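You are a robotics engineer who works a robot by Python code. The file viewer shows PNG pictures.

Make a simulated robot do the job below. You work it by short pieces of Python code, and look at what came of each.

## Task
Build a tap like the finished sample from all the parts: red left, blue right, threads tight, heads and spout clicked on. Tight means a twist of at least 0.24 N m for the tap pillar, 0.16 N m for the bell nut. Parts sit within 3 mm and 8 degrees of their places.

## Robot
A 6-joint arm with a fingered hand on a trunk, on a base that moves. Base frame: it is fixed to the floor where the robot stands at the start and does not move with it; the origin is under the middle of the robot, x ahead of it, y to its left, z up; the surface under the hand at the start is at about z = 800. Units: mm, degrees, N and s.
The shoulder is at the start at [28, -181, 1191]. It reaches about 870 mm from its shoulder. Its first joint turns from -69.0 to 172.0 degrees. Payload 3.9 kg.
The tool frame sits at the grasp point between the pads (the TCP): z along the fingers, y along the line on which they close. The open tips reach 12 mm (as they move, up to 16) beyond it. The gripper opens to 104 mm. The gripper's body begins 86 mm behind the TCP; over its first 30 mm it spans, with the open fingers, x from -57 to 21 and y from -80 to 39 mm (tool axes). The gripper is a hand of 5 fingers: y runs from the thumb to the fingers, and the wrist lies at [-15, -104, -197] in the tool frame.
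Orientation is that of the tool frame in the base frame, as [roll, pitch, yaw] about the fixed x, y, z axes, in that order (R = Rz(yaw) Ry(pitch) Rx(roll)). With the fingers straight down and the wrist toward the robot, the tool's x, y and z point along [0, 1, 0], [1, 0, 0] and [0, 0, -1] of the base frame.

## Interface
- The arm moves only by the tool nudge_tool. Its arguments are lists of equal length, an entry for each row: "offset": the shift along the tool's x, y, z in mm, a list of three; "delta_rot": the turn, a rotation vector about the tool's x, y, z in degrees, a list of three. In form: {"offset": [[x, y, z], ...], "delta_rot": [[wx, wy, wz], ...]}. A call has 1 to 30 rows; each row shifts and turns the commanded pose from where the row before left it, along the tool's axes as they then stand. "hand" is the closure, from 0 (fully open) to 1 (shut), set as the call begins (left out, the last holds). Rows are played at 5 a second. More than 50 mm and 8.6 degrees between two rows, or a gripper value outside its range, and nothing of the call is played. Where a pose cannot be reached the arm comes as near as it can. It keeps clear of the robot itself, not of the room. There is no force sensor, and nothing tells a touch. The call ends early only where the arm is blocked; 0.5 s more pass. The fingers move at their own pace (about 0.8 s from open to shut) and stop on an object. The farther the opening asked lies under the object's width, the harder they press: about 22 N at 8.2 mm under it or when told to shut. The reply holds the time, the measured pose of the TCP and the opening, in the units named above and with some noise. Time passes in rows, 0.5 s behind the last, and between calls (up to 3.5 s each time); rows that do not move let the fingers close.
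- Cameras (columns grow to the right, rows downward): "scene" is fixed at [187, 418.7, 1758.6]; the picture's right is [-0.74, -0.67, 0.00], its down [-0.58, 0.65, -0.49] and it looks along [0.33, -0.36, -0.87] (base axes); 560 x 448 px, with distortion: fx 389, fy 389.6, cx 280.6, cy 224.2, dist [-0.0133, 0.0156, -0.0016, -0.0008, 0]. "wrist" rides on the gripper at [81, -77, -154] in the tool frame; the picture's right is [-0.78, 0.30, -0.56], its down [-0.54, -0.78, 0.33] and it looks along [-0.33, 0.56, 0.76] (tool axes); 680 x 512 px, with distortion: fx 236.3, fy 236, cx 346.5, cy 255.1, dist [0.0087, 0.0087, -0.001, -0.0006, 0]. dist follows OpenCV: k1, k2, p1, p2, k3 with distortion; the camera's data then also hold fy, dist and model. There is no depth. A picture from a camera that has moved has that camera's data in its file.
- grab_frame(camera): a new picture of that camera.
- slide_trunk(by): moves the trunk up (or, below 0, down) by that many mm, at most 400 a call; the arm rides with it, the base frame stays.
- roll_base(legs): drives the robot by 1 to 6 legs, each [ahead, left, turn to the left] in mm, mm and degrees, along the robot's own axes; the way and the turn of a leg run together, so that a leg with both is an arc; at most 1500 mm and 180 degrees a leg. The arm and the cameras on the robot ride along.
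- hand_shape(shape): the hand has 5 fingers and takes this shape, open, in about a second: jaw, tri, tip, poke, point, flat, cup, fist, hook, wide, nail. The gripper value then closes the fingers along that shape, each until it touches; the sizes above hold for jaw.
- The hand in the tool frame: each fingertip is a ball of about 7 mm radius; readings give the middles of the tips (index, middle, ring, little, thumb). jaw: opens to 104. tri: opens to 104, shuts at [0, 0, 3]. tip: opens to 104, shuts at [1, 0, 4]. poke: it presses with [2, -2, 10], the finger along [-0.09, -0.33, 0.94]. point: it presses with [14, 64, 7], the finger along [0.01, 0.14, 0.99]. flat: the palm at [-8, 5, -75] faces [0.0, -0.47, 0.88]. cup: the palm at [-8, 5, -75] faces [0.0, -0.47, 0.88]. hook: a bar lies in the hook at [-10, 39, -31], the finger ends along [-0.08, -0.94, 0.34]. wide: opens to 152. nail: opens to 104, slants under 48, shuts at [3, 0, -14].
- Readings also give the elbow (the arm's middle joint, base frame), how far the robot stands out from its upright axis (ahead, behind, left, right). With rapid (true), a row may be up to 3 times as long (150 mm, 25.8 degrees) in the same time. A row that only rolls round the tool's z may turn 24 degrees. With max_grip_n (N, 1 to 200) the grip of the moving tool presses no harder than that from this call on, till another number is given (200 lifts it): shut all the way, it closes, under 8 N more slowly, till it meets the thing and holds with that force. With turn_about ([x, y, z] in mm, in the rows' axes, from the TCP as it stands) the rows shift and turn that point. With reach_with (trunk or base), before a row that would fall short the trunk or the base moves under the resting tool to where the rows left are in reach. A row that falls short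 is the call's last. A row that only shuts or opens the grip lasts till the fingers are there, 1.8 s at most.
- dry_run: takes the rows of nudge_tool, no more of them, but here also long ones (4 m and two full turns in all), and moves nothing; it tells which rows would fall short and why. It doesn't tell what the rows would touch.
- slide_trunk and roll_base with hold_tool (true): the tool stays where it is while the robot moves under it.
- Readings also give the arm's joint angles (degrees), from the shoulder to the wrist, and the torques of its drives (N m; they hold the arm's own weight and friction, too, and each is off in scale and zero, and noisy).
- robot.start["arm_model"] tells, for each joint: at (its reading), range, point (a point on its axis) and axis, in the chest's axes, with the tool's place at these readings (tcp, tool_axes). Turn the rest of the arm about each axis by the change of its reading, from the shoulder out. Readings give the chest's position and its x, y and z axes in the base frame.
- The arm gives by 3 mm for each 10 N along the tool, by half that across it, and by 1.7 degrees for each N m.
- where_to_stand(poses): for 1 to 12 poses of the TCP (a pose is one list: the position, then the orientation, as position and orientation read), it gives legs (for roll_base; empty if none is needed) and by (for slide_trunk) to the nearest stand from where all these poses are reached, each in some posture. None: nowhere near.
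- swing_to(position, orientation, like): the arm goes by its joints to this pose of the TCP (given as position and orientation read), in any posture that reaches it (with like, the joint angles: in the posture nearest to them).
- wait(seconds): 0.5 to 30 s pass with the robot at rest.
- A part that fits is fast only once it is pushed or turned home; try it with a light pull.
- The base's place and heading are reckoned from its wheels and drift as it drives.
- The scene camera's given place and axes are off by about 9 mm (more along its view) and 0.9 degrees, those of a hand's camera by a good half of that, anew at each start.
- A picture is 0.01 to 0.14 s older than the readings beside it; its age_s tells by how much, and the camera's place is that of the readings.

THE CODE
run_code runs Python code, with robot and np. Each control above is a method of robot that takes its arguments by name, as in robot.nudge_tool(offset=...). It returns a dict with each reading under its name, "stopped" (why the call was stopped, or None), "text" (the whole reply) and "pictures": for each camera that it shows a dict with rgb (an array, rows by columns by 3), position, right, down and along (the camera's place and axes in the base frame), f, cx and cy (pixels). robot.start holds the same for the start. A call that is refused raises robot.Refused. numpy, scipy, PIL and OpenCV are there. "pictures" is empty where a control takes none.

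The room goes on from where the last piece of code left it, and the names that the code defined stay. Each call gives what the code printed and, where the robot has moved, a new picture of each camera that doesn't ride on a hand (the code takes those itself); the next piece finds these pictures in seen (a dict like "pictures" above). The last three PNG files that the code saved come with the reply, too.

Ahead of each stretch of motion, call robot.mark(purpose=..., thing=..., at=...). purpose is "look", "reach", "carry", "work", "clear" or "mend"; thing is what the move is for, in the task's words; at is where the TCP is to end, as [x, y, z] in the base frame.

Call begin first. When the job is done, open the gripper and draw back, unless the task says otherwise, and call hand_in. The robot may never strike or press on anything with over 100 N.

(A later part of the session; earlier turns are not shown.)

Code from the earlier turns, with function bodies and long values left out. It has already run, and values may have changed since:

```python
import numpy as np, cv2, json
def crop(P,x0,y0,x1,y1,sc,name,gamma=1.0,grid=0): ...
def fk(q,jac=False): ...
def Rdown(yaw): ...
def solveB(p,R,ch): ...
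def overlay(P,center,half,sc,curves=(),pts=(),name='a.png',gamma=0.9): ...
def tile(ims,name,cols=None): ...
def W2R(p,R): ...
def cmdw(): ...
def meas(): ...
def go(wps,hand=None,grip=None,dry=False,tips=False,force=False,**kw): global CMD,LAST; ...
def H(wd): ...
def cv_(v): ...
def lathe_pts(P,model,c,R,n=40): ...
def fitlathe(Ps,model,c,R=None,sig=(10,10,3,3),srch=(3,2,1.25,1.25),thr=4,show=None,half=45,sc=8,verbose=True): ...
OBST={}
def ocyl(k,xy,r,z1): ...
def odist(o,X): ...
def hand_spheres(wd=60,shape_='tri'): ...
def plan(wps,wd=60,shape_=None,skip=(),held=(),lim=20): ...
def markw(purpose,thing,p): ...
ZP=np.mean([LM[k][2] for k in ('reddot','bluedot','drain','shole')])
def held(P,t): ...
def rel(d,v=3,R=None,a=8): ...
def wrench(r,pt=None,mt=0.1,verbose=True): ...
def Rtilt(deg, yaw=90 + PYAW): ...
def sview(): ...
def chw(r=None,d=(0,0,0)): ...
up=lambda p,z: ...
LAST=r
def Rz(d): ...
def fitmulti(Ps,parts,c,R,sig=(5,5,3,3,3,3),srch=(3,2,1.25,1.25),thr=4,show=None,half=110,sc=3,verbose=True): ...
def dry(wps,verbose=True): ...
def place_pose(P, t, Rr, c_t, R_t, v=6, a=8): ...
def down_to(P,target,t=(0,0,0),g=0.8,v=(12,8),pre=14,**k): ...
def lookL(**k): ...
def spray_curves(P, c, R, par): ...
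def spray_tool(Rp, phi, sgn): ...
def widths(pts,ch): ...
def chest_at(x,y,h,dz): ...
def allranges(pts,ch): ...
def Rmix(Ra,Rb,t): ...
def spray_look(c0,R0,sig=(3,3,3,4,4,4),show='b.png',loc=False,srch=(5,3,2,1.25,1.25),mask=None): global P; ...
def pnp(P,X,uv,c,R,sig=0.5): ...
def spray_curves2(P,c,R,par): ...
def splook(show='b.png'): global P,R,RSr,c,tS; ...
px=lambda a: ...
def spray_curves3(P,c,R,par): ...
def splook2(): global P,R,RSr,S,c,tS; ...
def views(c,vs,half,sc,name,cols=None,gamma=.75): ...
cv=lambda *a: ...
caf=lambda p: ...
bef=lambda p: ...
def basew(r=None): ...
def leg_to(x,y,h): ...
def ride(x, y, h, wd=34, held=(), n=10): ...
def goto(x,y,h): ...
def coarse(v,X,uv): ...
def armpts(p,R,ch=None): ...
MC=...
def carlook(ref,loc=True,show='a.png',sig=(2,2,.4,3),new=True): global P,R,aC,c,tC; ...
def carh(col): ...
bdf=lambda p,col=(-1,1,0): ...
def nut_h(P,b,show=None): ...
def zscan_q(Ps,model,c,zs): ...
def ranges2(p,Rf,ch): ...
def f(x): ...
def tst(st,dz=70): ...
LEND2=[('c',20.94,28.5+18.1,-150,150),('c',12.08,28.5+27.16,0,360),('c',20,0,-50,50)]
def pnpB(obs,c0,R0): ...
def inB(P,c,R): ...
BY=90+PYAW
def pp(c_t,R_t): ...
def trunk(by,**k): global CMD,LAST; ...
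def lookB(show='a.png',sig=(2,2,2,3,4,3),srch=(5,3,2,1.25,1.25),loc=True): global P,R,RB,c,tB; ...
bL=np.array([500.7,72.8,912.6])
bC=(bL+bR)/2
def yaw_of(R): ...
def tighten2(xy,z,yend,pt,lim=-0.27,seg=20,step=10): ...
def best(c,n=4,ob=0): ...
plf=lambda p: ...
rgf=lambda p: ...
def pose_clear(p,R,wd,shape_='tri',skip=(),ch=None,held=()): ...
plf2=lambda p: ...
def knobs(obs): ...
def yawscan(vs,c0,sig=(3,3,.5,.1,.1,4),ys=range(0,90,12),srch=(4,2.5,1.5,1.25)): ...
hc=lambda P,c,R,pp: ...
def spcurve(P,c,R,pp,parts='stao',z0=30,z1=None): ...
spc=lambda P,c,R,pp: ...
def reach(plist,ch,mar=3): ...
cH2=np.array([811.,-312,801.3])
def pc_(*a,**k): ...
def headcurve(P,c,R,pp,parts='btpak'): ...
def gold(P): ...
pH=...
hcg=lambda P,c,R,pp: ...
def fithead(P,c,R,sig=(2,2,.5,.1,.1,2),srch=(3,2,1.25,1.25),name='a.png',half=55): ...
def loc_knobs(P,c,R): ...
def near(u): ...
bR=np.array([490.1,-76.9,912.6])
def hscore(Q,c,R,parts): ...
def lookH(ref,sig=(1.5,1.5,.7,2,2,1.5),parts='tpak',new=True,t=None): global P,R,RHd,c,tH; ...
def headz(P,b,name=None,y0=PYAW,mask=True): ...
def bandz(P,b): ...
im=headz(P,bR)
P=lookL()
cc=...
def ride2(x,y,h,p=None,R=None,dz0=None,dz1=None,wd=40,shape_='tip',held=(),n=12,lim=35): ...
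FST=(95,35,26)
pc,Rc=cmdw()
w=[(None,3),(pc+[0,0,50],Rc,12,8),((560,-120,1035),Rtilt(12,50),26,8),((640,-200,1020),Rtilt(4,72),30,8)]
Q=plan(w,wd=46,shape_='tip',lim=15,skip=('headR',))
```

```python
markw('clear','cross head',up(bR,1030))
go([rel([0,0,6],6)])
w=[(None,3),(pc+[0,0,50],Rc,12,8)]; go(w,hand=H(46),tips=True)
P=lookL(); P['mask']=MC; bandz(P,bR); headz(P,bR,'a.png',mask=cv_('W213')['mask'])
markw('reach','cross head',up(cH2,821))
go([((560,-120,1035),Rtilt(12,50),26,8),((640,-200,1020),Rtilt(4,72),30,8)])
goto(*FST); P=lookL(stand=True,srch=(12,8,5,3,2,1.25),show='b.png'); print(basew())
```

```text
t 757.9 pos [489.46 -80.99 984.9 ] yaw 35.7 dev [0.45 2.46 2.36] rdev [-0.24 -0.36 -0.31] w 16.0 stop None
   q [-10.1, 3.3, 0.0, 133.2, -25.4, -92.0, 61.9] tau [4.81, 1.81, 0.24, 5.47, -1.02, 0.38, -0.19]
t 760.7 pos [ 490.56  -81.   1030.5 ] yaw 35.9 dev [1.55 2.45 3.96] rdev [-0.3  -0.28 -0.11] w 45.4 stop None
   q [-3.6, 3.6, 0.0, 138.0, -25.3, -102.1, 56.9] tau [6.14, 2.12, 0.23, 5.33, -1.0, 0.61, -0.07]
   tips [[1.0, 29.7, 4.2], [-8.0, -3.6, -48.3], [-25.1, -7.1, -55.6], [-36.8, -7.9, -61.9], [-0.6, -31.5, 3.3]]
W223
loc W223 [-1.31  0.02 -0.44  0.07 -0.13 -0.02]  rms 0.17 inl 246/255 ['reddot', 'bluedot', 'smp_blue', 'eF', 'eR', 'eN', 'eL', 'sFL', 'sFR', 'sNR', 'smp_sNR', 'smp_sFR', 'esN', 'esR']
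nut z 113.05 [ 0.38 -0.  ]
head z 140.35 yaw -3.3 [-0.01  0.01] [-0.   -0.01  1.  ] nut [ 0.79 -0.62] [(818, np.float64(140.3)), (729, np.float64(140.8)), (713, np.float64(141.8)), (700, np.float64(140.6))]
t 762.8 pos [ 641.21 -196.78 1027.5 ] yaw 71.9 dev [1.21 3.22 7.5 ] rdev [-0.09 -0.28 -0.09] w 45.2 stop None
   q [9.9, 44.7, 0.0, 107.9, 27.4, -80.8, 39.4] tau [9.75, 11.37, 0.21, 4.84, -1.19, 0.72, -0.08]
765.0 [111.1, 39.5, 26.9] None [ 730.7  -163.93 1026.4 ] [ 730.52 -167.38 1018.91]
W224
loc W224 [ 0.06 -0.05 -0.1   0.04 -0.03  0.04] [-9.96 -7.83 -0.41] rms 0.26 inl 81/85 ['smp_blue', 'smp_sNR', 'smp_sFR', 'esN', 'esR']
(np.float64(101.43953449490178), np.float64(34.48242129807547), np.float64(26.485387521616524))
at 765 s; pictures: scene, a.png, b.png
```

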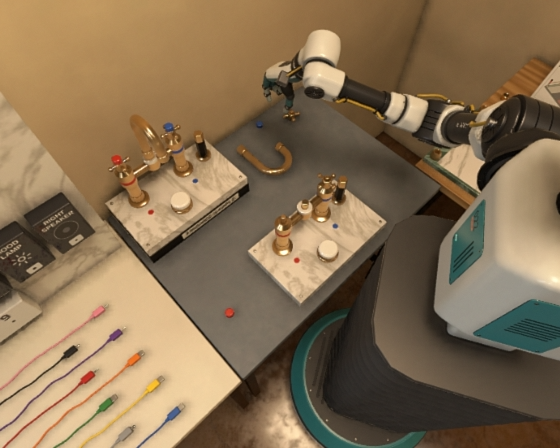

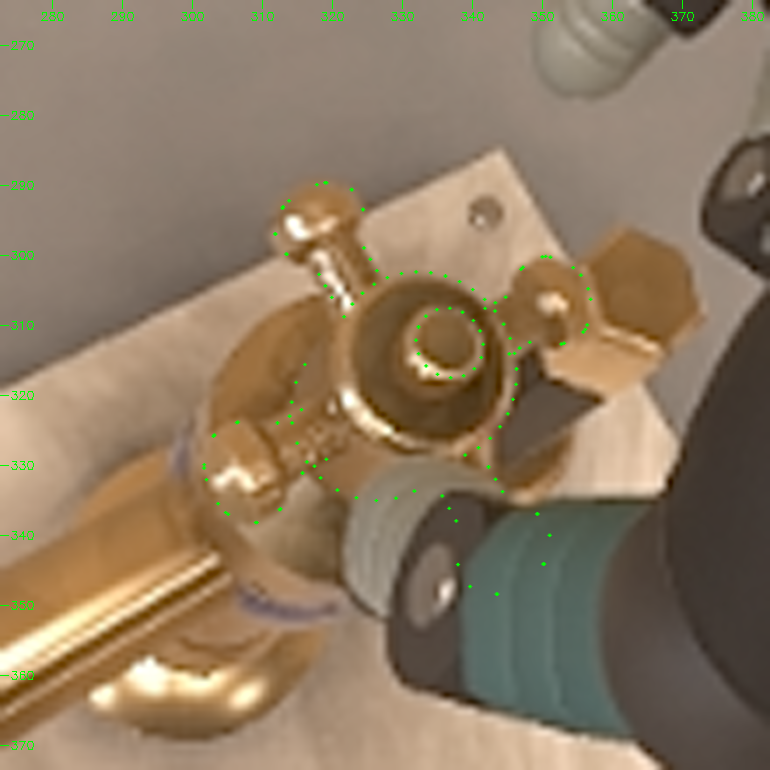

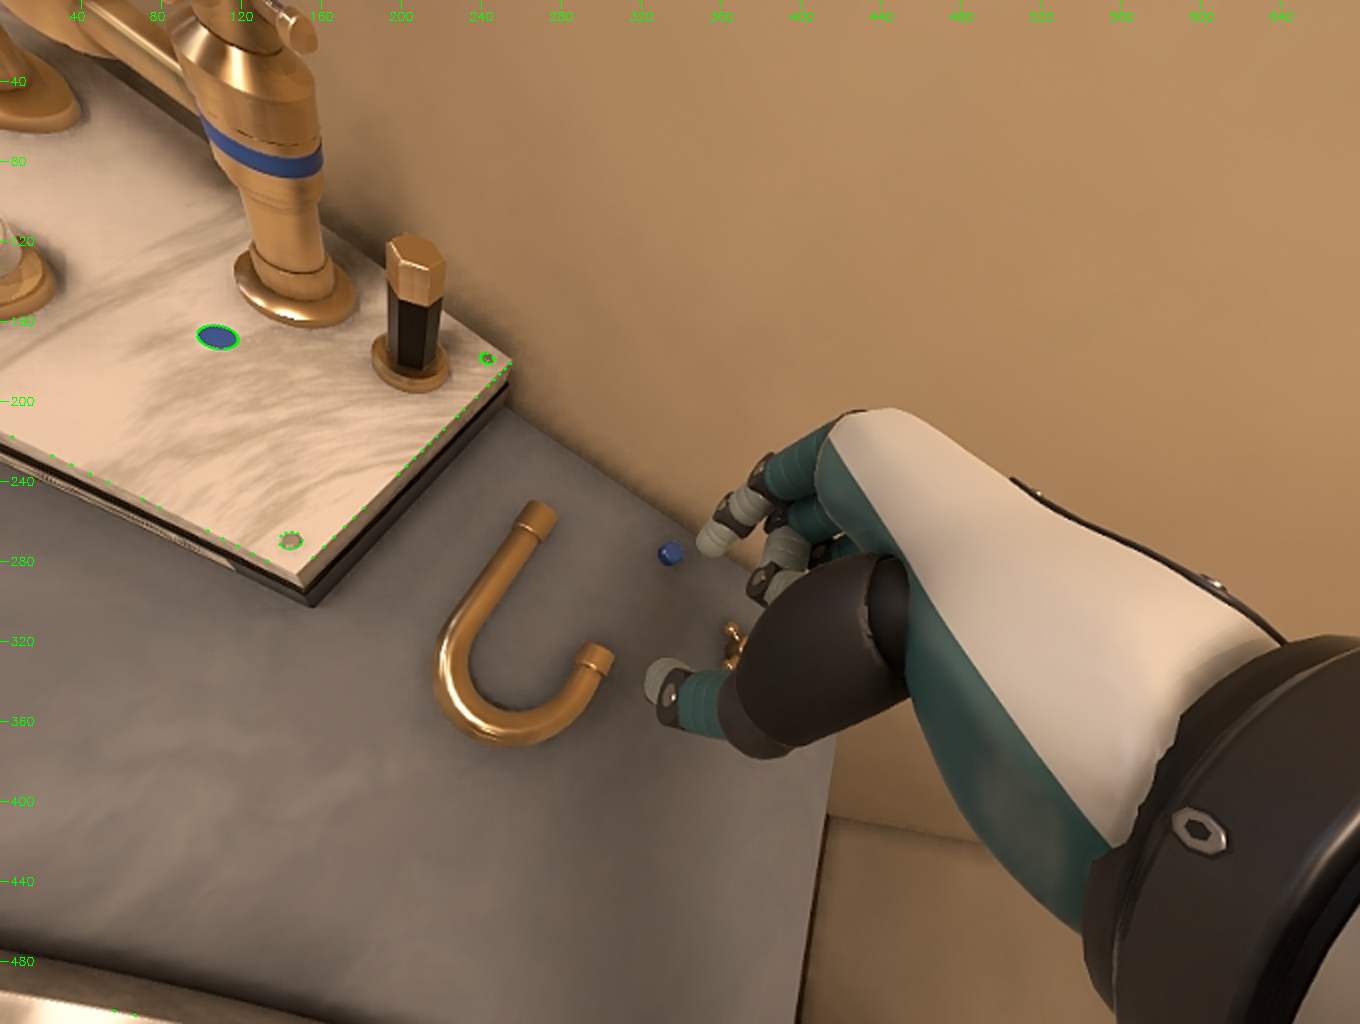

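```python
import inspect
S=sview(); crop(S,100,60,460,360,3,'b.png',.8)
vs=best(cH2+[0,0,16],5)
ims=[]
for v in vs:
    P=cv_(v); 
    c_,R_=fithead(P,cH2,Rz(59),name=None)
    ims.append(overlay(P,c_+[0,0,17],30,8,[c_+headcurve(P,c_,R_,pH)[0]@R_.T],name=None,gamma=.7))
tile(ims,'a.png',3); print(basew(),meas(),LAST['trunk travel left (down, up)'],LAST['shape'],LAST['width'])
```

```text
[(np.float64(0.94), 'W207', 231), (np.float64(0.87), 'W178', 421), (np.float64(0.82), 'W197', 275), (np.float64(0.82), 'W161', 504), (np.float64(0.78), 'W45', 384)]
wire c [ 811.69 -314.2   801.77] z [-0. -0.  1.] x [0.53 0.85 0.  ] drot [ 0.01 -0.01 -0.98] par [] 
   sd [0.45 0.21 0.36 0.1  0.1  0.32] rms 0.19 inl 48/51
head yaw 58.0
wire c [ 809.07 -312.44  801.24] z [-0.  0.  1.] x [ 0.52  0.85 -0.  ] drot [-0.   -0.   -0.56] par [] 
   sd [0.79 0.35 0.41 0.1  0.1  0.53] rms 0.28 inl 53/55
head yaw 58.4
wire c [ 811.07 -313.06  801.44] z [-0.  0.  1.] x [ 0.53  0.85 -0.  ] drot [-0. -0. -1.] par [] 
   sd [0.64 0.42 0.43 0.1  0.1  0.51] rms 0.16 inl 36/42
head yaw 58.0
wire c [ 812.22 -313.18  801.82] z [-0.  0.  1.] x [ 0.53  0.85 -0.  ] drot [-0.01 -0.   -0.68] par [] 
   sd [0.41 1.   0.38 0.1  0.1  0.5 ] rms 0.13 inl 45/51
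head yaw 58.3
wire c [ 812.75 -312.9   801.67] z [-0. -0.  1.] x [0.53 0.85 0.  ] drot [ 0.01 -0.   -1.04] par [] 
   sd [0.53 0.82 0.4  0.1  0.1  0.49] rms 0.18 inl 47/53
head yaw 58.0
(np.float64(101.43953449490178), np.float64(34.48242129807547), np.float64(26.485387521616524)) (array([ 730.86, -158.28, 1026.4 ]), array([[ 0.01,  1.  ,  0.01],
       [ 1.  , -0.01,  0.07],
       [ 0.07,  0.01, -1.  ]])) [-437.0, 20.0] tip 45.2
at 765 s; pictures: b.png, a.png
```

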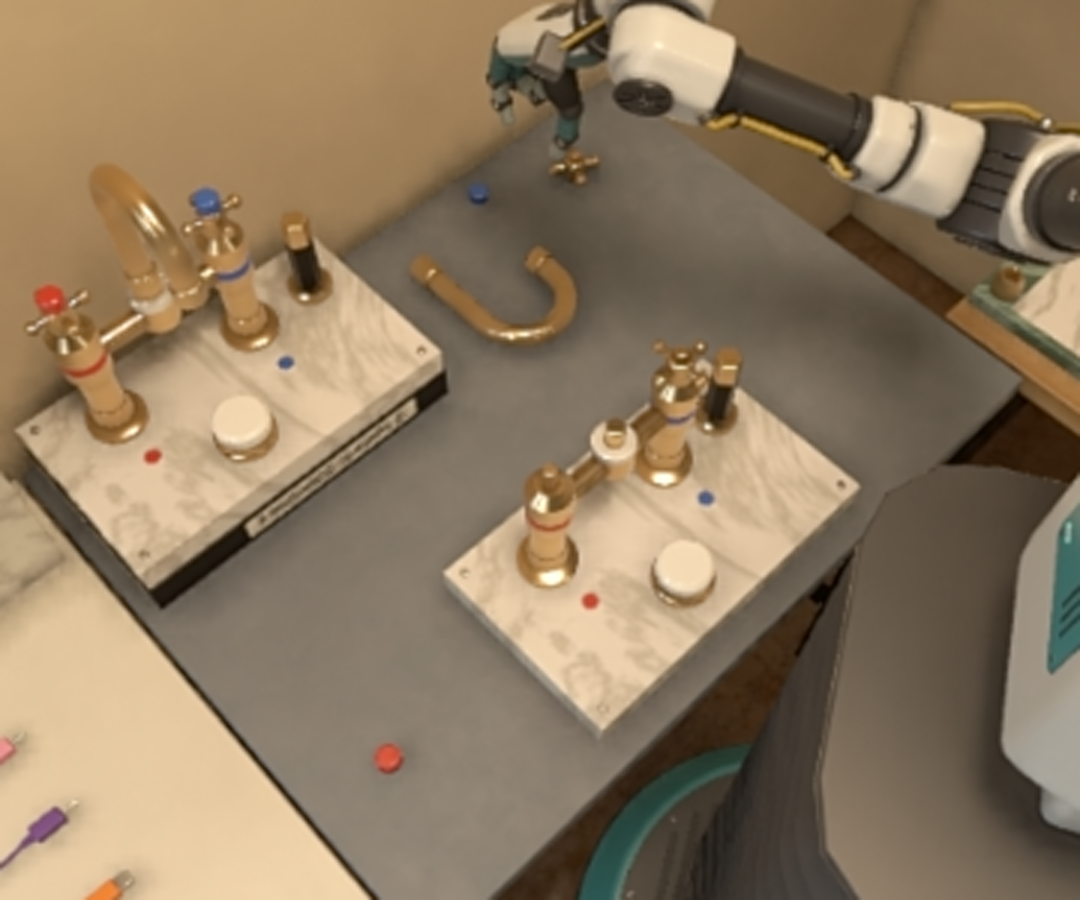

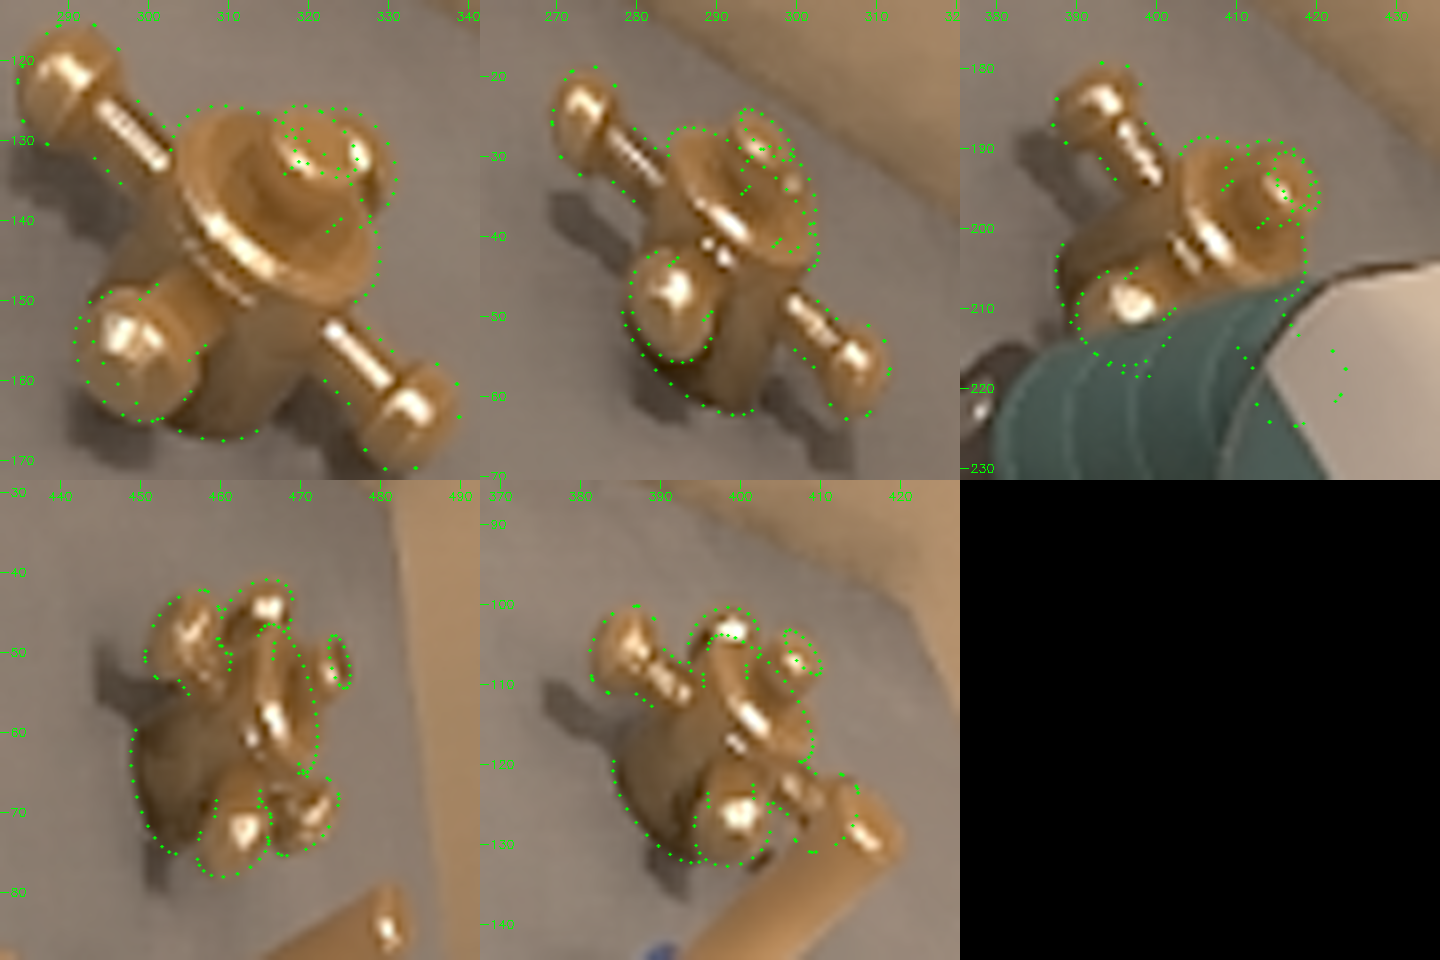

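```python
cH2=np.array([811.3,-313.3,801.4]); YH=103
print(chw()[0], cmdw()[0]-meas()[0])
wp=[(np.array([808,-314,945.]),YH,35,8)]
plan(wp,38,'tip'); dry(wp)
x,y,h=basew()
for dz in (70,40,20,0,-20):
    ch=chest_at(x,y,h,dz); print(dz,[pc_(np.array([811.3,-313.3,z]),Rdown(YH),38,'tip',skip=('head2',),ch=ch) for z in (820,880)])
```

```text
[  75.71   16.37 1333.5 ] [-0.17 -3.45 -7.49]
model q min [  8.  48.  64.  32. -73.  -8.] max [ 22.  52. 102.  50. -57.  35.] bad []
clear 
6 rows
6 every row is in reach
70 ['-', "q[29, 42, 45, -49] [(37, 'wall', 'curl'), (69, 'table', 'tip')]"]
40 ["q[33, 41, 36, -45] [(9, 'table', 'tip'), (37, 'wall', 'curl')]", "q[25, 46, 55, -53] [(37, 'wall', 'curl'), (69, 'table', 'tip')]"]
20 ["q[28, 43, 47, -48] [(9, 'table', 'tip'), (37, 'wall', 'curl')]", "q[23, 48, 61, -55] [(37, 'wall', 'curl'), (69, 'table', 'tip')]"]
0 ["q[25, 45, 54, -51] [(9, 'table', 'tip'), (37, 'wall', 'curl')]", "q[22, 51, 65, -57] [(37, 'wall', 'curl'), (69, 'table', 'tip')]"]
-20 ["q[23, 48, 60, -53] [(9, 'table', 'tip'), (37, 'wall', 'curl')]", "q[20, 54, 69, -59] [(37, 'wall', 'curl'), (69, 'table', 'tip')]"]
at 765 s; pictures: scene
```

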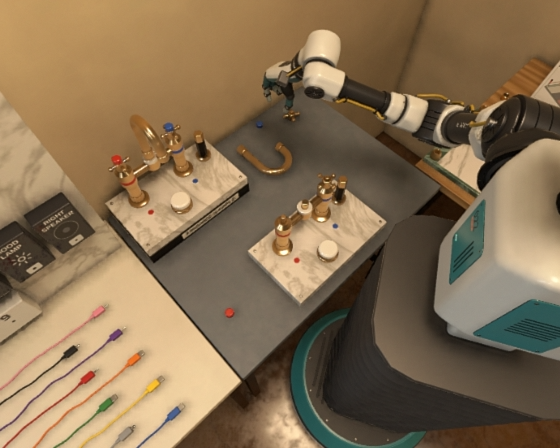

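```python
markw('reach','cross head',np.array([811.3,-313.3,822]))
go(wp,hand=H(38))
trunk(-70)
P=lookL(); print(meas()[0],P['tw'][0])
c,R=fithead(P,cH2,Rz(58))
```

```text
t 767.4 pos [ 809.25 -311.45  953.8 ] yaw 102.9 dev [1.25 2.55 8.8 ] rdev [-0.01 -0.41 -0.11] w 36.6 stop None
   q [19.4, 51.5, 0.0, 67.8, 50.0, -57.4, -4.2] tau [10.7, 16.17, 0.34, 4.86, -0.71, 0.82, 0.0]
768.9 None [-367.0, 90.0] [91.5, 24.7, 1264.0] [ 808.97 -309.15  883.9 ] 36.6 [[1.3, 26.1, 3.2], [-7.8, -3.3, -46.9], [-24.6, -7.0, -54.8], [-35.5, -8.0, -61.6], [0.2, -25.8, 3.1]]
W225
loc W225 [0. 0. 0. 0. 0. 0.]  rms nan inl 0/0 []
[ 808.97 -309.15  883.9 ] [ 807.53 -309.55  884.91]
wire c [ 811.41 -312.98  801.41] z [0. 0. 1.] x [ 0.53  0.85 -0.  ] drot [-0.    0.   -0.05] par [] 
   sd [0.25 0.22 0.48 0.1  0.1  0.34] rms 0.15 inl 25/26
head yaw 57.9
at 769 s; pictures: scene, a.png
```

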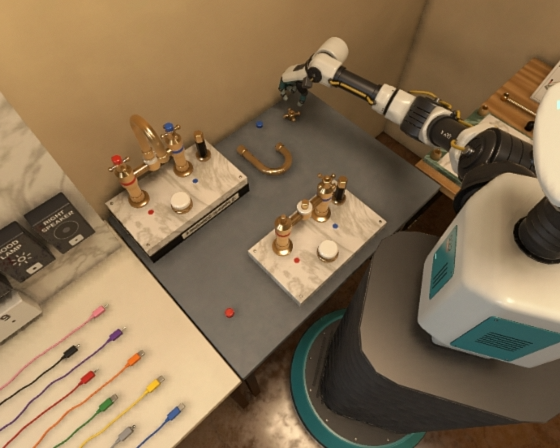

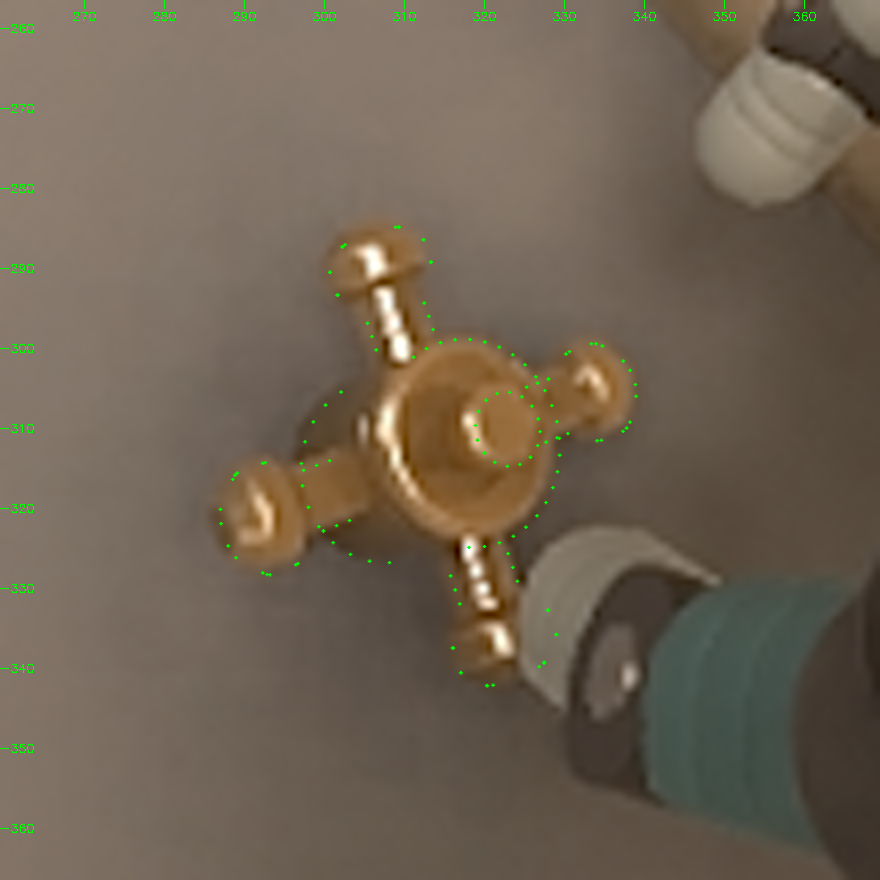

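```python
tp=np.array([0.5,0,3.8]); tgt=np.array([c[0],c[1],801.3+17]); cH2=c.copy(); RH2=R.copy()
down_to(P,tgt+[0,0,1],tp,g=0.9,v=(14,7),tips=True)
P=lookL(); print(held(P,tp)); wrench(LAST)
c,R=fithead(P,cH2,RH2,half=70); print(held(P,tp)-c)
```

```text
t 770.4 pos [ 811.44 -313.86  821.2 ] yaw 102.9 dev [0.15 1.36 7.91] rdev [ 0.07 -0.29 -0.11] w 36.6 stop None
   q [23.2, 46.4, 0.0, 57.0, 49.4, -51.0, -12.2] tau [11.8, 14.7, 0.29, 4.75, -0.8, 0.82, -0.05]
   tips [[1.3, 26.1, 3.2], [-7.8, -3.3, -46.9], [-24.6, -7.0, -54.8], [-35.5, -8.0, -61.6], [0.2, -25.8, 3.1]]
W226
loc W226 [0. 0. 0. 0. 0. 0.]  rms nan inl 0/0 []
[ 812.03 -313.57  817.84]
   F [ 0.4 -0.7 -0.3] M [0.01 0.   0.03] sd Mz 0.07 dtau [-0.01  0.36 -0.24 -0.12  0.05 -0.05]
wire c [ 811.31 -312.93  801.59] z [-0. -0.  1.] x [0.54 0.84 0.  ] drot [ 0.   -0.01 -0.31] par [] 
   sd [0.26 0.18 0.42 0.1  0.1  0.33] rms 0.15 inl 28/35
head yaw 57.6
[ 0.73 -0.64 16.25]
at 770 s; pictures: scene, a.png
```

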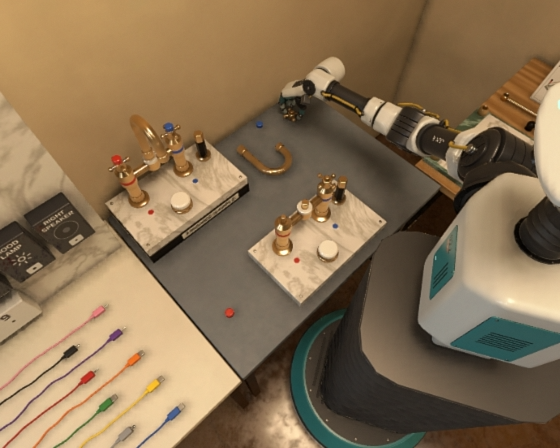

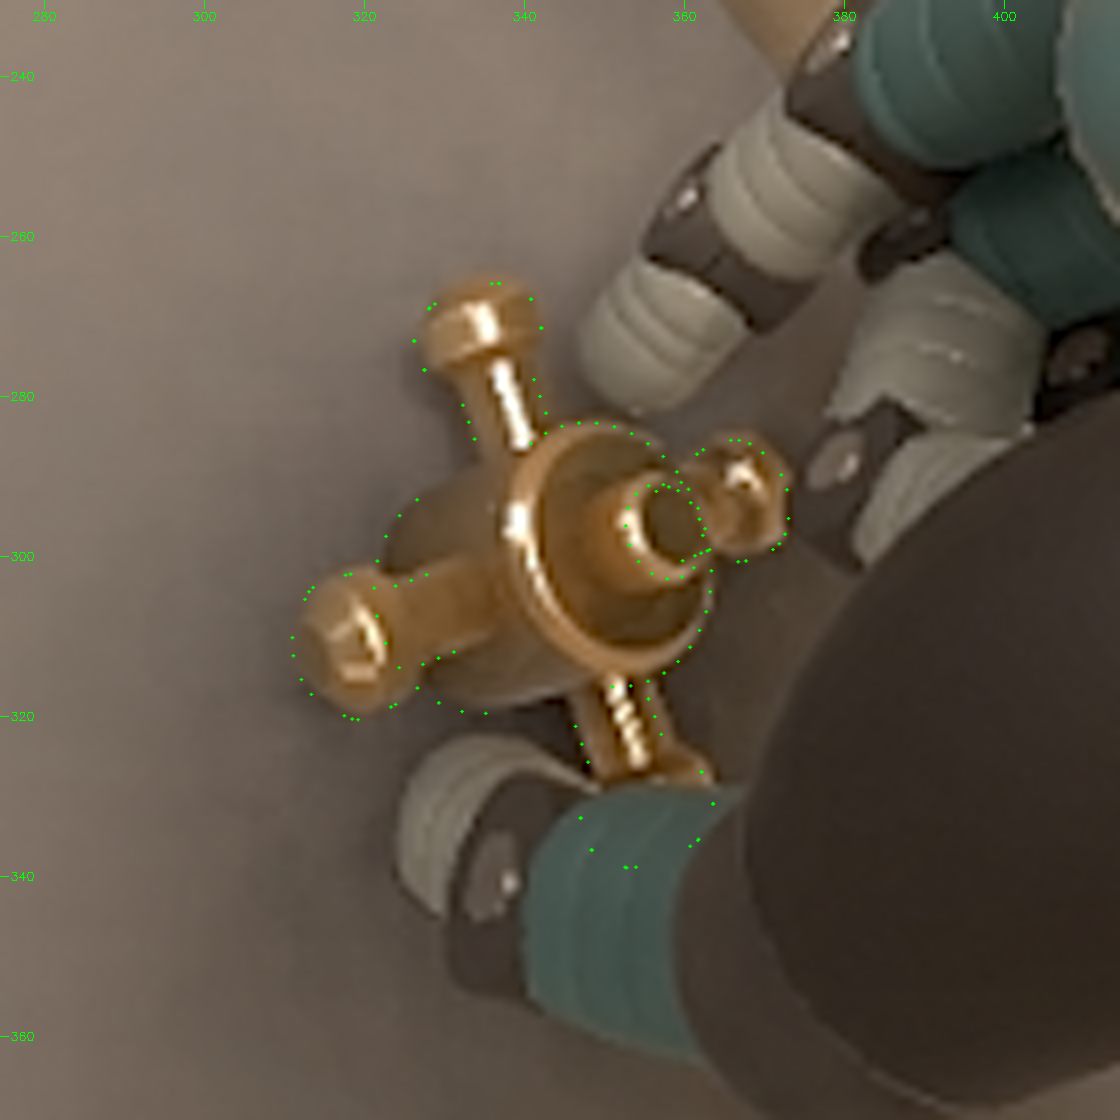

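```python
go([(None,3)],hand=1,grip=22,tips=True)
OBST.pop('head2')
P=lookL(); c,R=fithead(P,cH2,RH2,half=70,sig=(2,2,.5,1.5,1.5,3)); tH,RHd=P['tw'][1].T@(c-P['tw'][0]),P['tw'][1].T@R; print(tH,RHd.round(3)); wrench(LAST)
for nm,(x,y,h,dz) in dict(F=(*basew(),0),F70=(*basew(),70),T=(7,385,0,0),V=(55,240,12,70),V0=(55,240,12,0)).items():
    print(nm,allranges(dict(Lhi=up(bL,1030),Llo=up(bL,975),RC=np.array([480.6,291.7,812])),chest_at(x,y,h,dz)))
```

```text
t 773.1 pos [ 810.94 -313.86  821.2 ] yaw 102.9 dev [-0.35  1.36  7.91] rdev [ 0.07 -0.29 -0.11] w 16.9 stop None
   q [22.9, 46.5, 0.0, 57.4, 49.3, -51.0, -12.0] tau [11.32, 16.02, 0.35, 5.39, -0.77, 0.75, 0.02]
   tips [[0.5, 15.9, 4.4], [-7.9, -1.6, -58.7], [-25.1, -5.7, -65.0], [-36.7, -5.1, -71.5], [0.4, -15.7, 3.6]]
W227
loc W227 [0. 0. 0. 0. 0. 0.]  rms nan inl 0/0 []
wire c [ 811.3  -313.61  801.33] z [0.   0.01 1.  ] x [ 0.51  0.86 -0.01] drot [-0.59  0.12  1.59] par [] 
   sd [0.4  0.23 0.45 0.83 1.28 0.56] rms 0.11 inl 20/24
head yaw 59.5
[ 0.41 -0.37 20.24] [[ 0.73  0.69  0.01]
 [ 0.69 -0.73  0.01]
 [ 0.01 -0.   -1.  ]]
   F [-1.8 -0.5  2.6] M [ 0.04 -0.04 -0.01] sd Mz 0.07 dtau [-0.44  1.65  0.42 -0.08 -0.02  0.02]
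F Lhi 140..140, Llo -, RC -
F70 Lhi -, Llo 170..190, RC -
T Lhi 30..160, Llo 10..170, RC 160..200
V Lhi 90..190, Llo 90..190, RC -
V0 Lhi 110..190, Llo 80..190, RC -
at 773 s; pictures: scene, a.png
```

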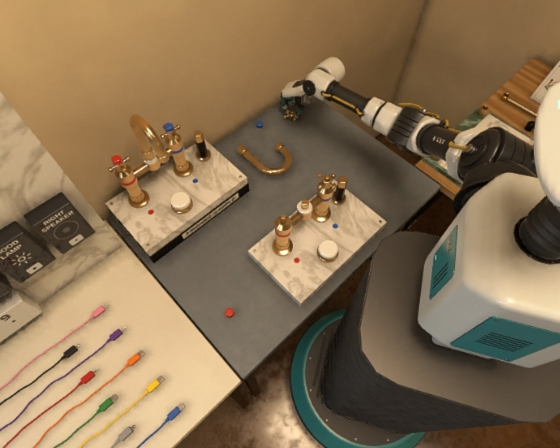

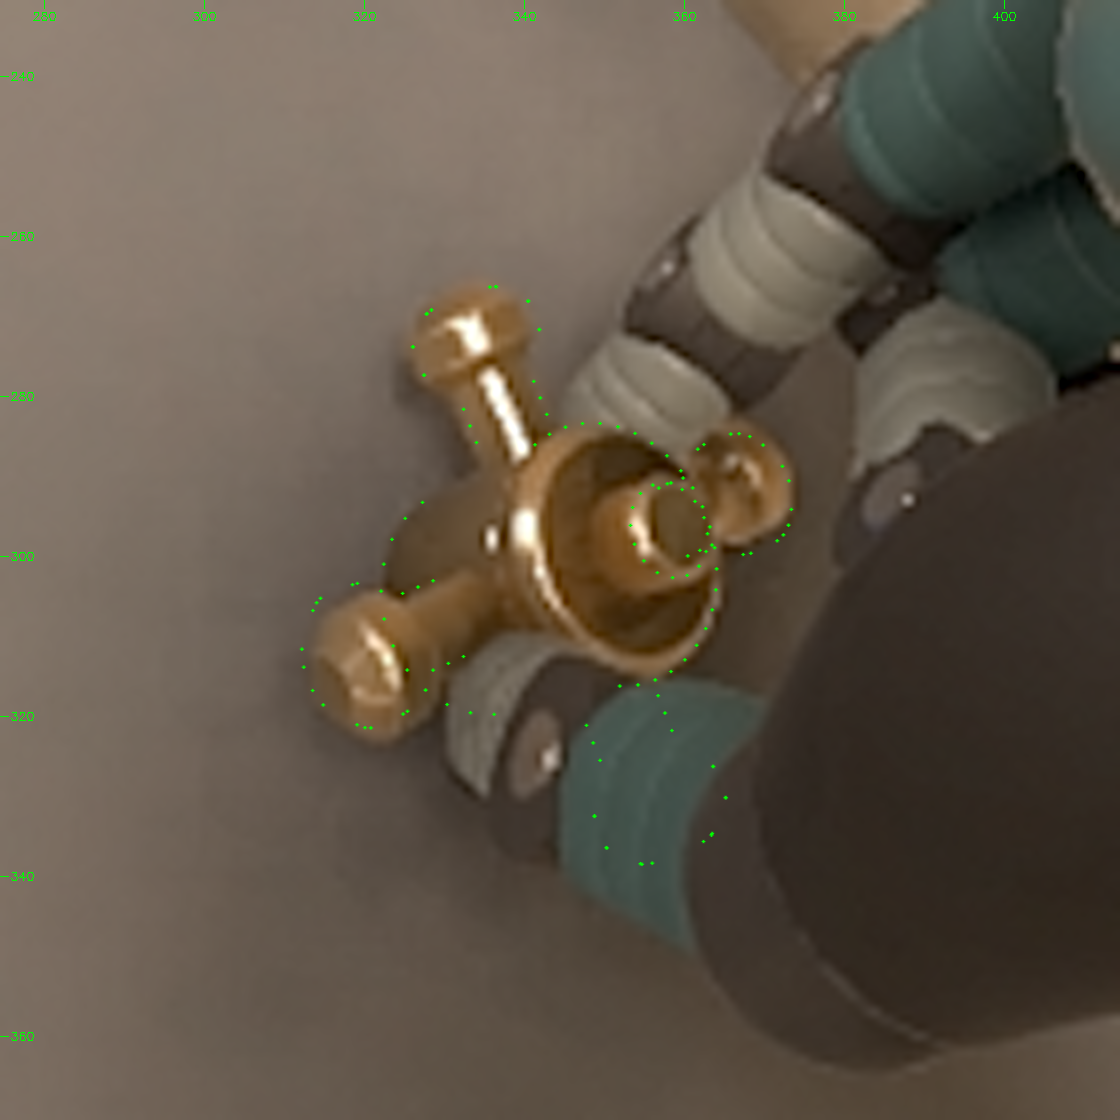

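```python
x0,y0,h0=basew(); T=(7,385,0)
def preride(pw,yaw_or_R,T):
    x0,y0,h0=basew(); Rw=Rdown(yaw_or_R) if np.isscalar(yaw_or_R) else yaw_or_R
    pl=Rz(-T[2])@(np.array(pw,float)-[T[0],T[1],0]); return np.array([x0,y0,0])+Rz(h0)@pl, Rz(h0-T[2])@Rw
hH=[(0,0,8,28,'head')]
p1,R1=preride([508,70,1050],127,T); print(p1,yaw_of(R1))
p,Rc=cmdw()
wp=[(p+[0,0,20],Rc,10,8),(p+[-12,30,90],Rdown(108),28,8),(p1-[0,0,7],R1,40,8)]
plan(wp,17,'tip',held=hH); dry(wp)
ride2(*T,p=p1,R=R1,wd=17,held=hH)
```

```text
[ 690.34  -23.93 1050.  ] 153.48538752161653
model q min [  14.   37.   54.   50. -100.  -15.] max [ 32.  57. 110.  61. -51.  -4.] bad []
clear table/head -12@0, table/tip 12@0
13 rows
13 every row is in reach
ride end [ 508.   70. 1050.] yaw 127 {'leg': 73, 'torso': 37, 'stemL': (23, 'head', np.float64(1.0))} [-11.8, 366.0, -26.49]
at 773 s; pictures: scene
```

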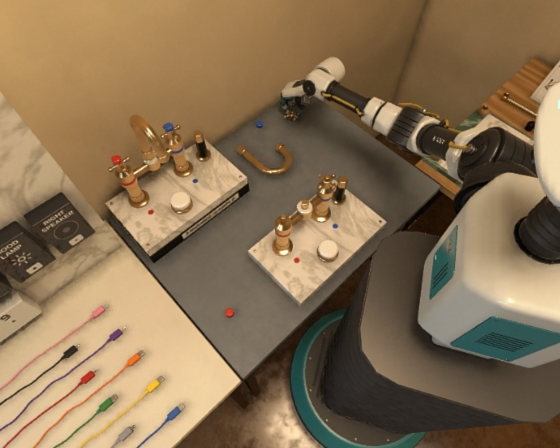

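```python
markw('carry','cross head',up(bL,990))
go(wp,tips=True)
print(LAST['width'])
if LAST['width']>14:
    goto(*T)
    P=lookL(stand=True,srch=(12,8,5,3,2,1.25)); print(basew(),meas()[0],P['tw'][0],LAST['width'])
    lookH(bL,new=False,sig=(1.5,1.5,.7,2,2,2.5))
```

```text
t 776.9 pos [ 690.45  -21.28 1048.4 ] yaw 153.6 dev [0.11 2.65 5.4 ] rdev [-0.31 -0.18  0.1 ] w 16.9 stop None
   q [33.1, 35.3, 0.0, 110.1, 58.0, -101.7, -14.2] tau [14.57, 7.56, 0.23, 4.17, -0.48, 0.73, -0.06]
   tips [[-0.1, 14.8, 3.4], [-7.9, -1.6, -58.7], [-25.4, -5.8, -66.0], [-36.7, -5.1, -71.5], [0.4, -15.7, 3.6]]
16.9
780.0 [14.5, 392.6, 1.6] None [ 515.39   82.09 1048.6 ] [ 514.15   79.76 1043.2 ]
W228
loc W228 [ 0.38 -0.21 -0.52  0.01 -0.01  0.02] [-14.13 -23.56  -1.5 ] rms 0.17 inl 213/226 ['reddot', 'bluedot', 'smp_red', 'eF', 'eN', 'eL', 'sFL', 'sNL', 'smp_sNL', 'esN']
(np.float64(10.851527579139745), np.float64(381.66003111459344), np.float64(0.09506981176364171)) [ 512.93   65.87 1048.6 ] [ 512.29   66.23 1048.39] 16.9
[(486, np.float64(74.2)), (503, np.float64(77.8)), (463, np.float64(80.4)), (745, np.float64(86.5)), (863, np.float64(87.7)), (655, np.float64(87.9)), (451, np.float64(93.4))]
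in hand [ 0.61 -0.28 19.52] off [ 11.02  -6.38 116.27] yaw 87.7 axis [-0. -0.  1.]
at 780 s; pictures: scene, a.png
```

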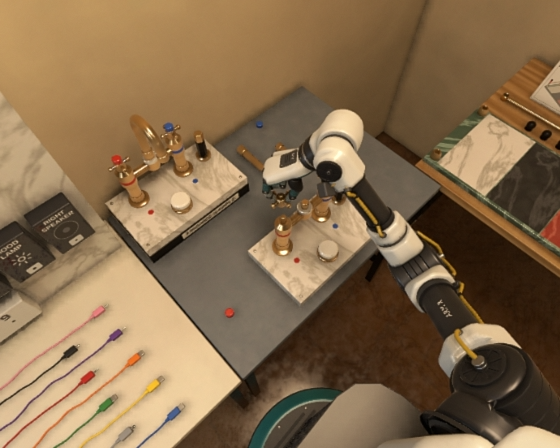

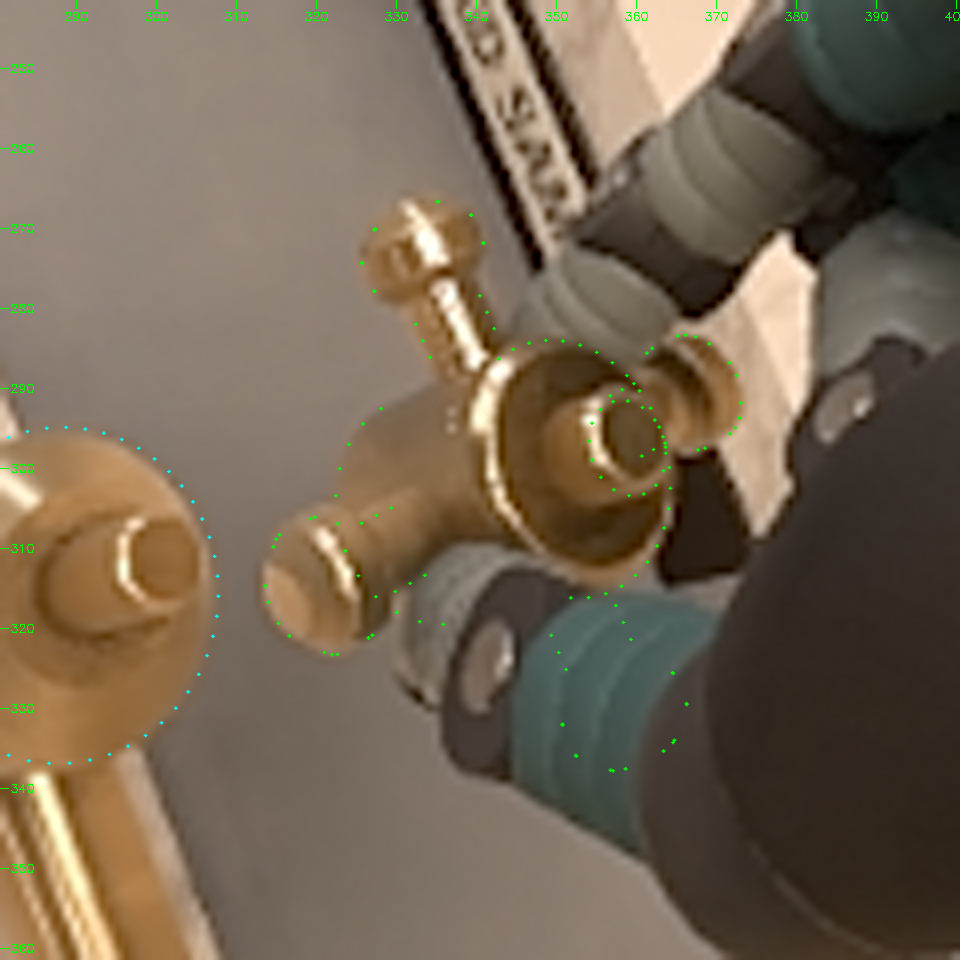

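```python
P['mask']=None
cs,_=fitlathe([P],[('c',4.7,0,-180,180),('c',20.94,-30.6,-130,130)],up(bL,ZP+159.4),sig=(1.5,1.5,.1,.01),srch=(2,1.25,1.25),show='b.png',half=35,sc=10); print(cs-bL)
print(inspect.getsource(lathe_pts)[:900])
```

```text
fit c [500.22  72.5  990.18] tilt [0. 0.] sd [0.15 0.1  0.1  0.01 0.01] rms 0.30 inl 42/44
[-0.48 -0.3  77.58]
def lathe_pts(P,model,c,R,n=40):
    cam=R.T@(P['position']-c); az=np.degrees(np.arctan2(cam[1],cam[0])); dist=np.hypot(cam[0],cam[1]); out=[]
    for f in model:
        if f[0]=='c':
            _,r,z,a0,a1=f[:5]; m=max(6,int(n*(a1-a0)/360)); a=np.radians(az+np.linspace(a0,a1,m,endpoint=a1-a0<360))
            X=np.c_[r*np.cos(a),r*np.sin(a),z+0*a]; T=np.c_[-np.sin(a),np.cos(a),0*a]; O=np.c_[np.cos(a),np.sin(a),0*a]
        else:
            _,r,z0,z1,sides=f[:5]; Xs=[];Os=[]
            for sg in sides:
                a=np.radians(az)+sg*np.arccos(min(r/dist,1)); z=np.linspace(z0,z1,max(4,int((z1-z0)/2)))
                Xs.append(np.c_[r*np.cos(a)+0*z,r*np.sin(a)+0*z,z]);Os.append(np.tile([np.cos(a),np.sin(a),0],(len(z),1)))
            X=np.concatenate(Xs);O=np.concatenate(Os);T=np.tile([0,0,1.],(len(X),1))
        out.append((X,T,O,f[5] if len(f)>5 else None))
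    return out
at 780 s; pictures: b.png
```

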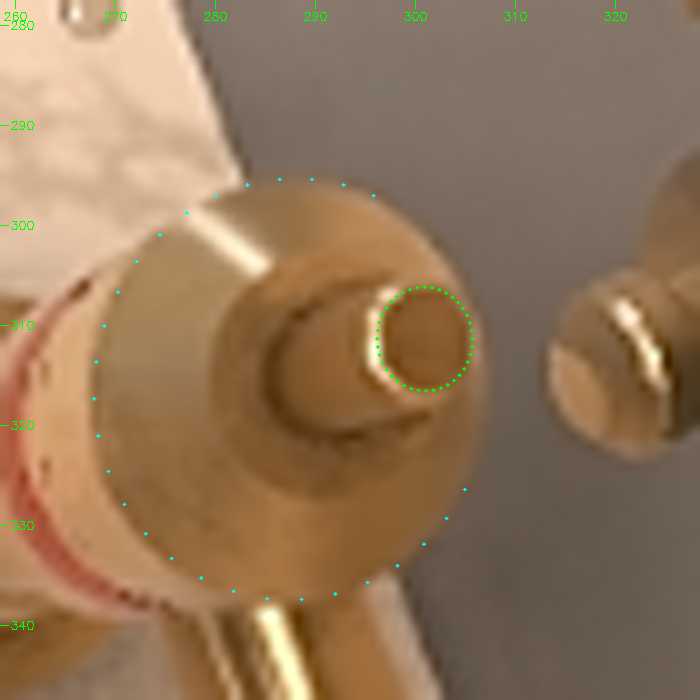

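```python
sLt=cs.copy()
wp=[place_pose(P,tH,RHd,up(sLt,997),Rz(BY),v=12)]
plan(wp,17,'tip'); go(wp)
lookH(sLt); wrench(LAST)
cb_,_=fitlathe([P],[('c',20.94,18.1,-110,110),('c',20.94,0,-70,70)],up(bL,ZP+110.7),sig=(1,1,.05,.01),srch=(2,1.25,1.25)); print(c-cb_)
```

```text
model q min [ 26.  36. 110.  57. -98. -14.] max [ 30.  37. 112.  58. -96. -13.] bad []
clear stemL/tip 11@2
3 rows
t 781.1 pos [ 501.43   69.87 1017.5 ] yaw 125.9 dev [1.26 0.17 6.17] rdev [-0.14 -0.12  0.53] w 17.0 stop None
   q [27.1, 35.5, 0.0, 112.6, 56.2, -97.6, -13.5] tau [13.38, 8.0, 0.27, 4.27, -0.34, 0.84, -0.03]
W229
loc W229 [ 0.5  -0.1  -0.57  0.08 -0.02 -0.06]  rms 0.18 inl 194/204 ['reddot', 'bluedot', 'smp_red', 'eF', 'eN', 'eL', 'sFL', 'sNL', 'smp_sNL', 'esN']
[(446, np.float64(78.6)), (504, np.float64(82.4)), (882, np.float64(84.7)), (736, np.float64(85.2)), (402, np.float64(89.6)), (390, np.float64(92.8)), (505, np.float64(96.1))]
in hand [ 1.45 -0.33 19.03] off [ 0.62 -0.22  8.2 ] yaw 84.7 axis [-0.   -0.01  1.  ]
   F [ 0.3 -0.   0.4] M [0.04 0.03 0.07] sd Mz 0.06 dtau [ 0.47  0.34  0.    0.09  0.08 -0.03]
fit c [499.52  72.37 941.48] tilt [ 0. -0.] sd [0.16 0.13 0.05 0.01 0.01] rms 0.23 inl 21/24
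[ 1.31 -0.09 56.9 ]
at 781 s; pictures: scene, a.png
```

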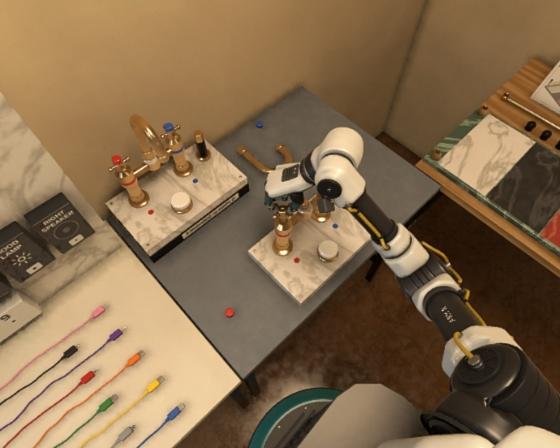

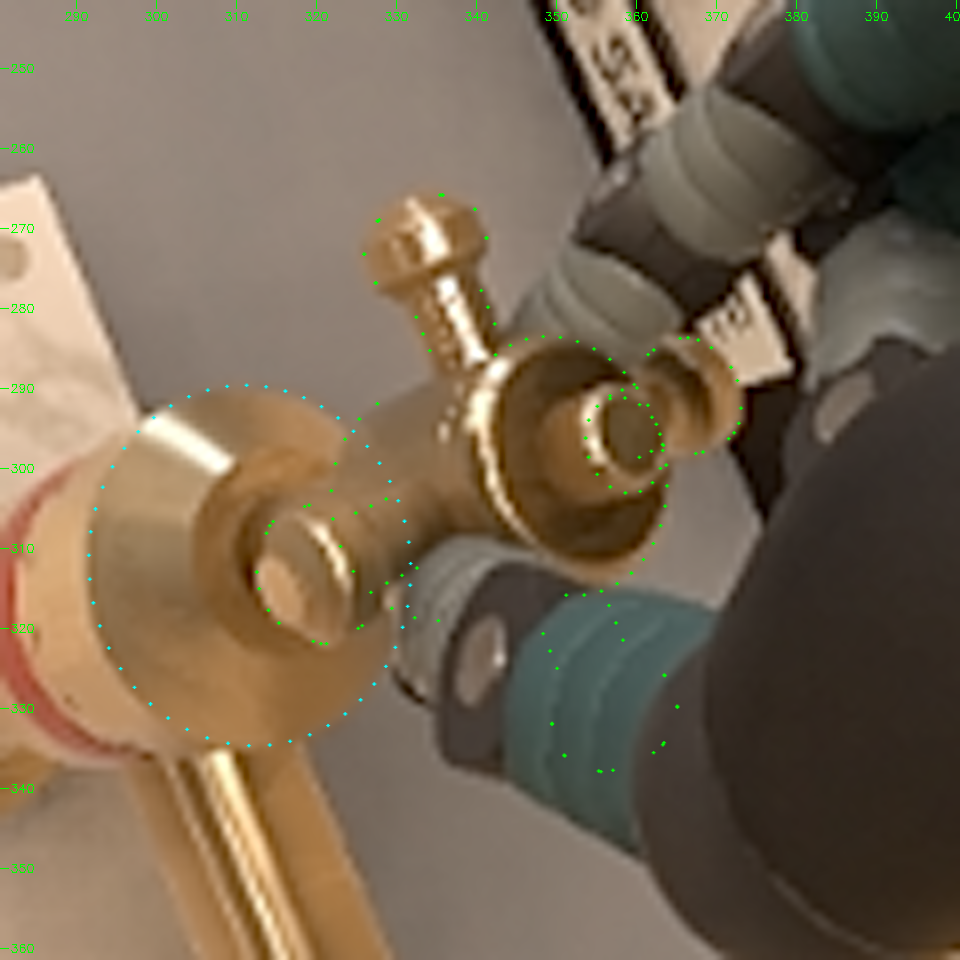

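```python
tH=np.array([0.5,-0.35,19.6]); c=held(P,tH); tgt=np.array([499.9,72.45,0]); print(c-tgt)
d=(tgt-c)*[1,1,0]; p,Rc=cmdw(); Rn2=Rz(0.5)@Rc
robot.mark(purpose='work',thing='cross head',at=W2R(up(bL,990),np.eye(3))[0].round().tolist())
go([(p+d+[0,0,-5],Rn2,3,8),(p+d+[0,0,-18],Rn2,3.5,8)],tips=True); wrench(LAST)
lookH(sLt); print(c[2]-ZP)
```

```text
[  1.48  -0.95 997.81]
t 782.6 pos [ 499.4    72.62 1000.  ] yaw 125.9 dev [0.71 1.98 6.67] rdev [-0.06 -0.07  0.03] w 17.1 stop None
   q [24.6, 35.3, 0.0, 112.8, 55.4, -95.6, -14.3] tau [12.65, 7.9, 0.33, 4.66, -0.49, 0.85, -0.04]
   tips [[0.5, 15.8, 4.1], [-7.9, -1.6, -58.7], [-25.1, -4.7, -65.1], [-36.7, -5.1, -71.5], [0.1, -15.1, 2.7]]
   F [ 0.2 -0.1  0.6] M [-0.01 -0.02  0.03] sd Mz 0.06 dtau [ 0.03  0.14  0.24 -0.05  0.1  -0.04]
W230
loc W230 [ 0.74 -0.41 -1.14  0.04 -0.    0.02]  rms 0.17 inl 198/202 ['reddot', 'bluedot', 'smp_red', 'eF', 'eN', 'eL', 'sFL', 'sNL', 'smp_sNL', 'esN']
[(393, np.float64(74.9)), (465, np.float64(78.1)), (632, np.float64(83.8)), (591, np.float64(84.9)), (598, np.float64(86.7)), (426, np.float64(91.0)), (415, np.float64(94.3))]
in hand [ 0.91 -0.51 19.24] off [-2.37  0.28 -9.13] yaw 83.8 axis [ 0. -0.  1.]
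150.26661978456514
at 783 s; pictures: scene, a.png
```

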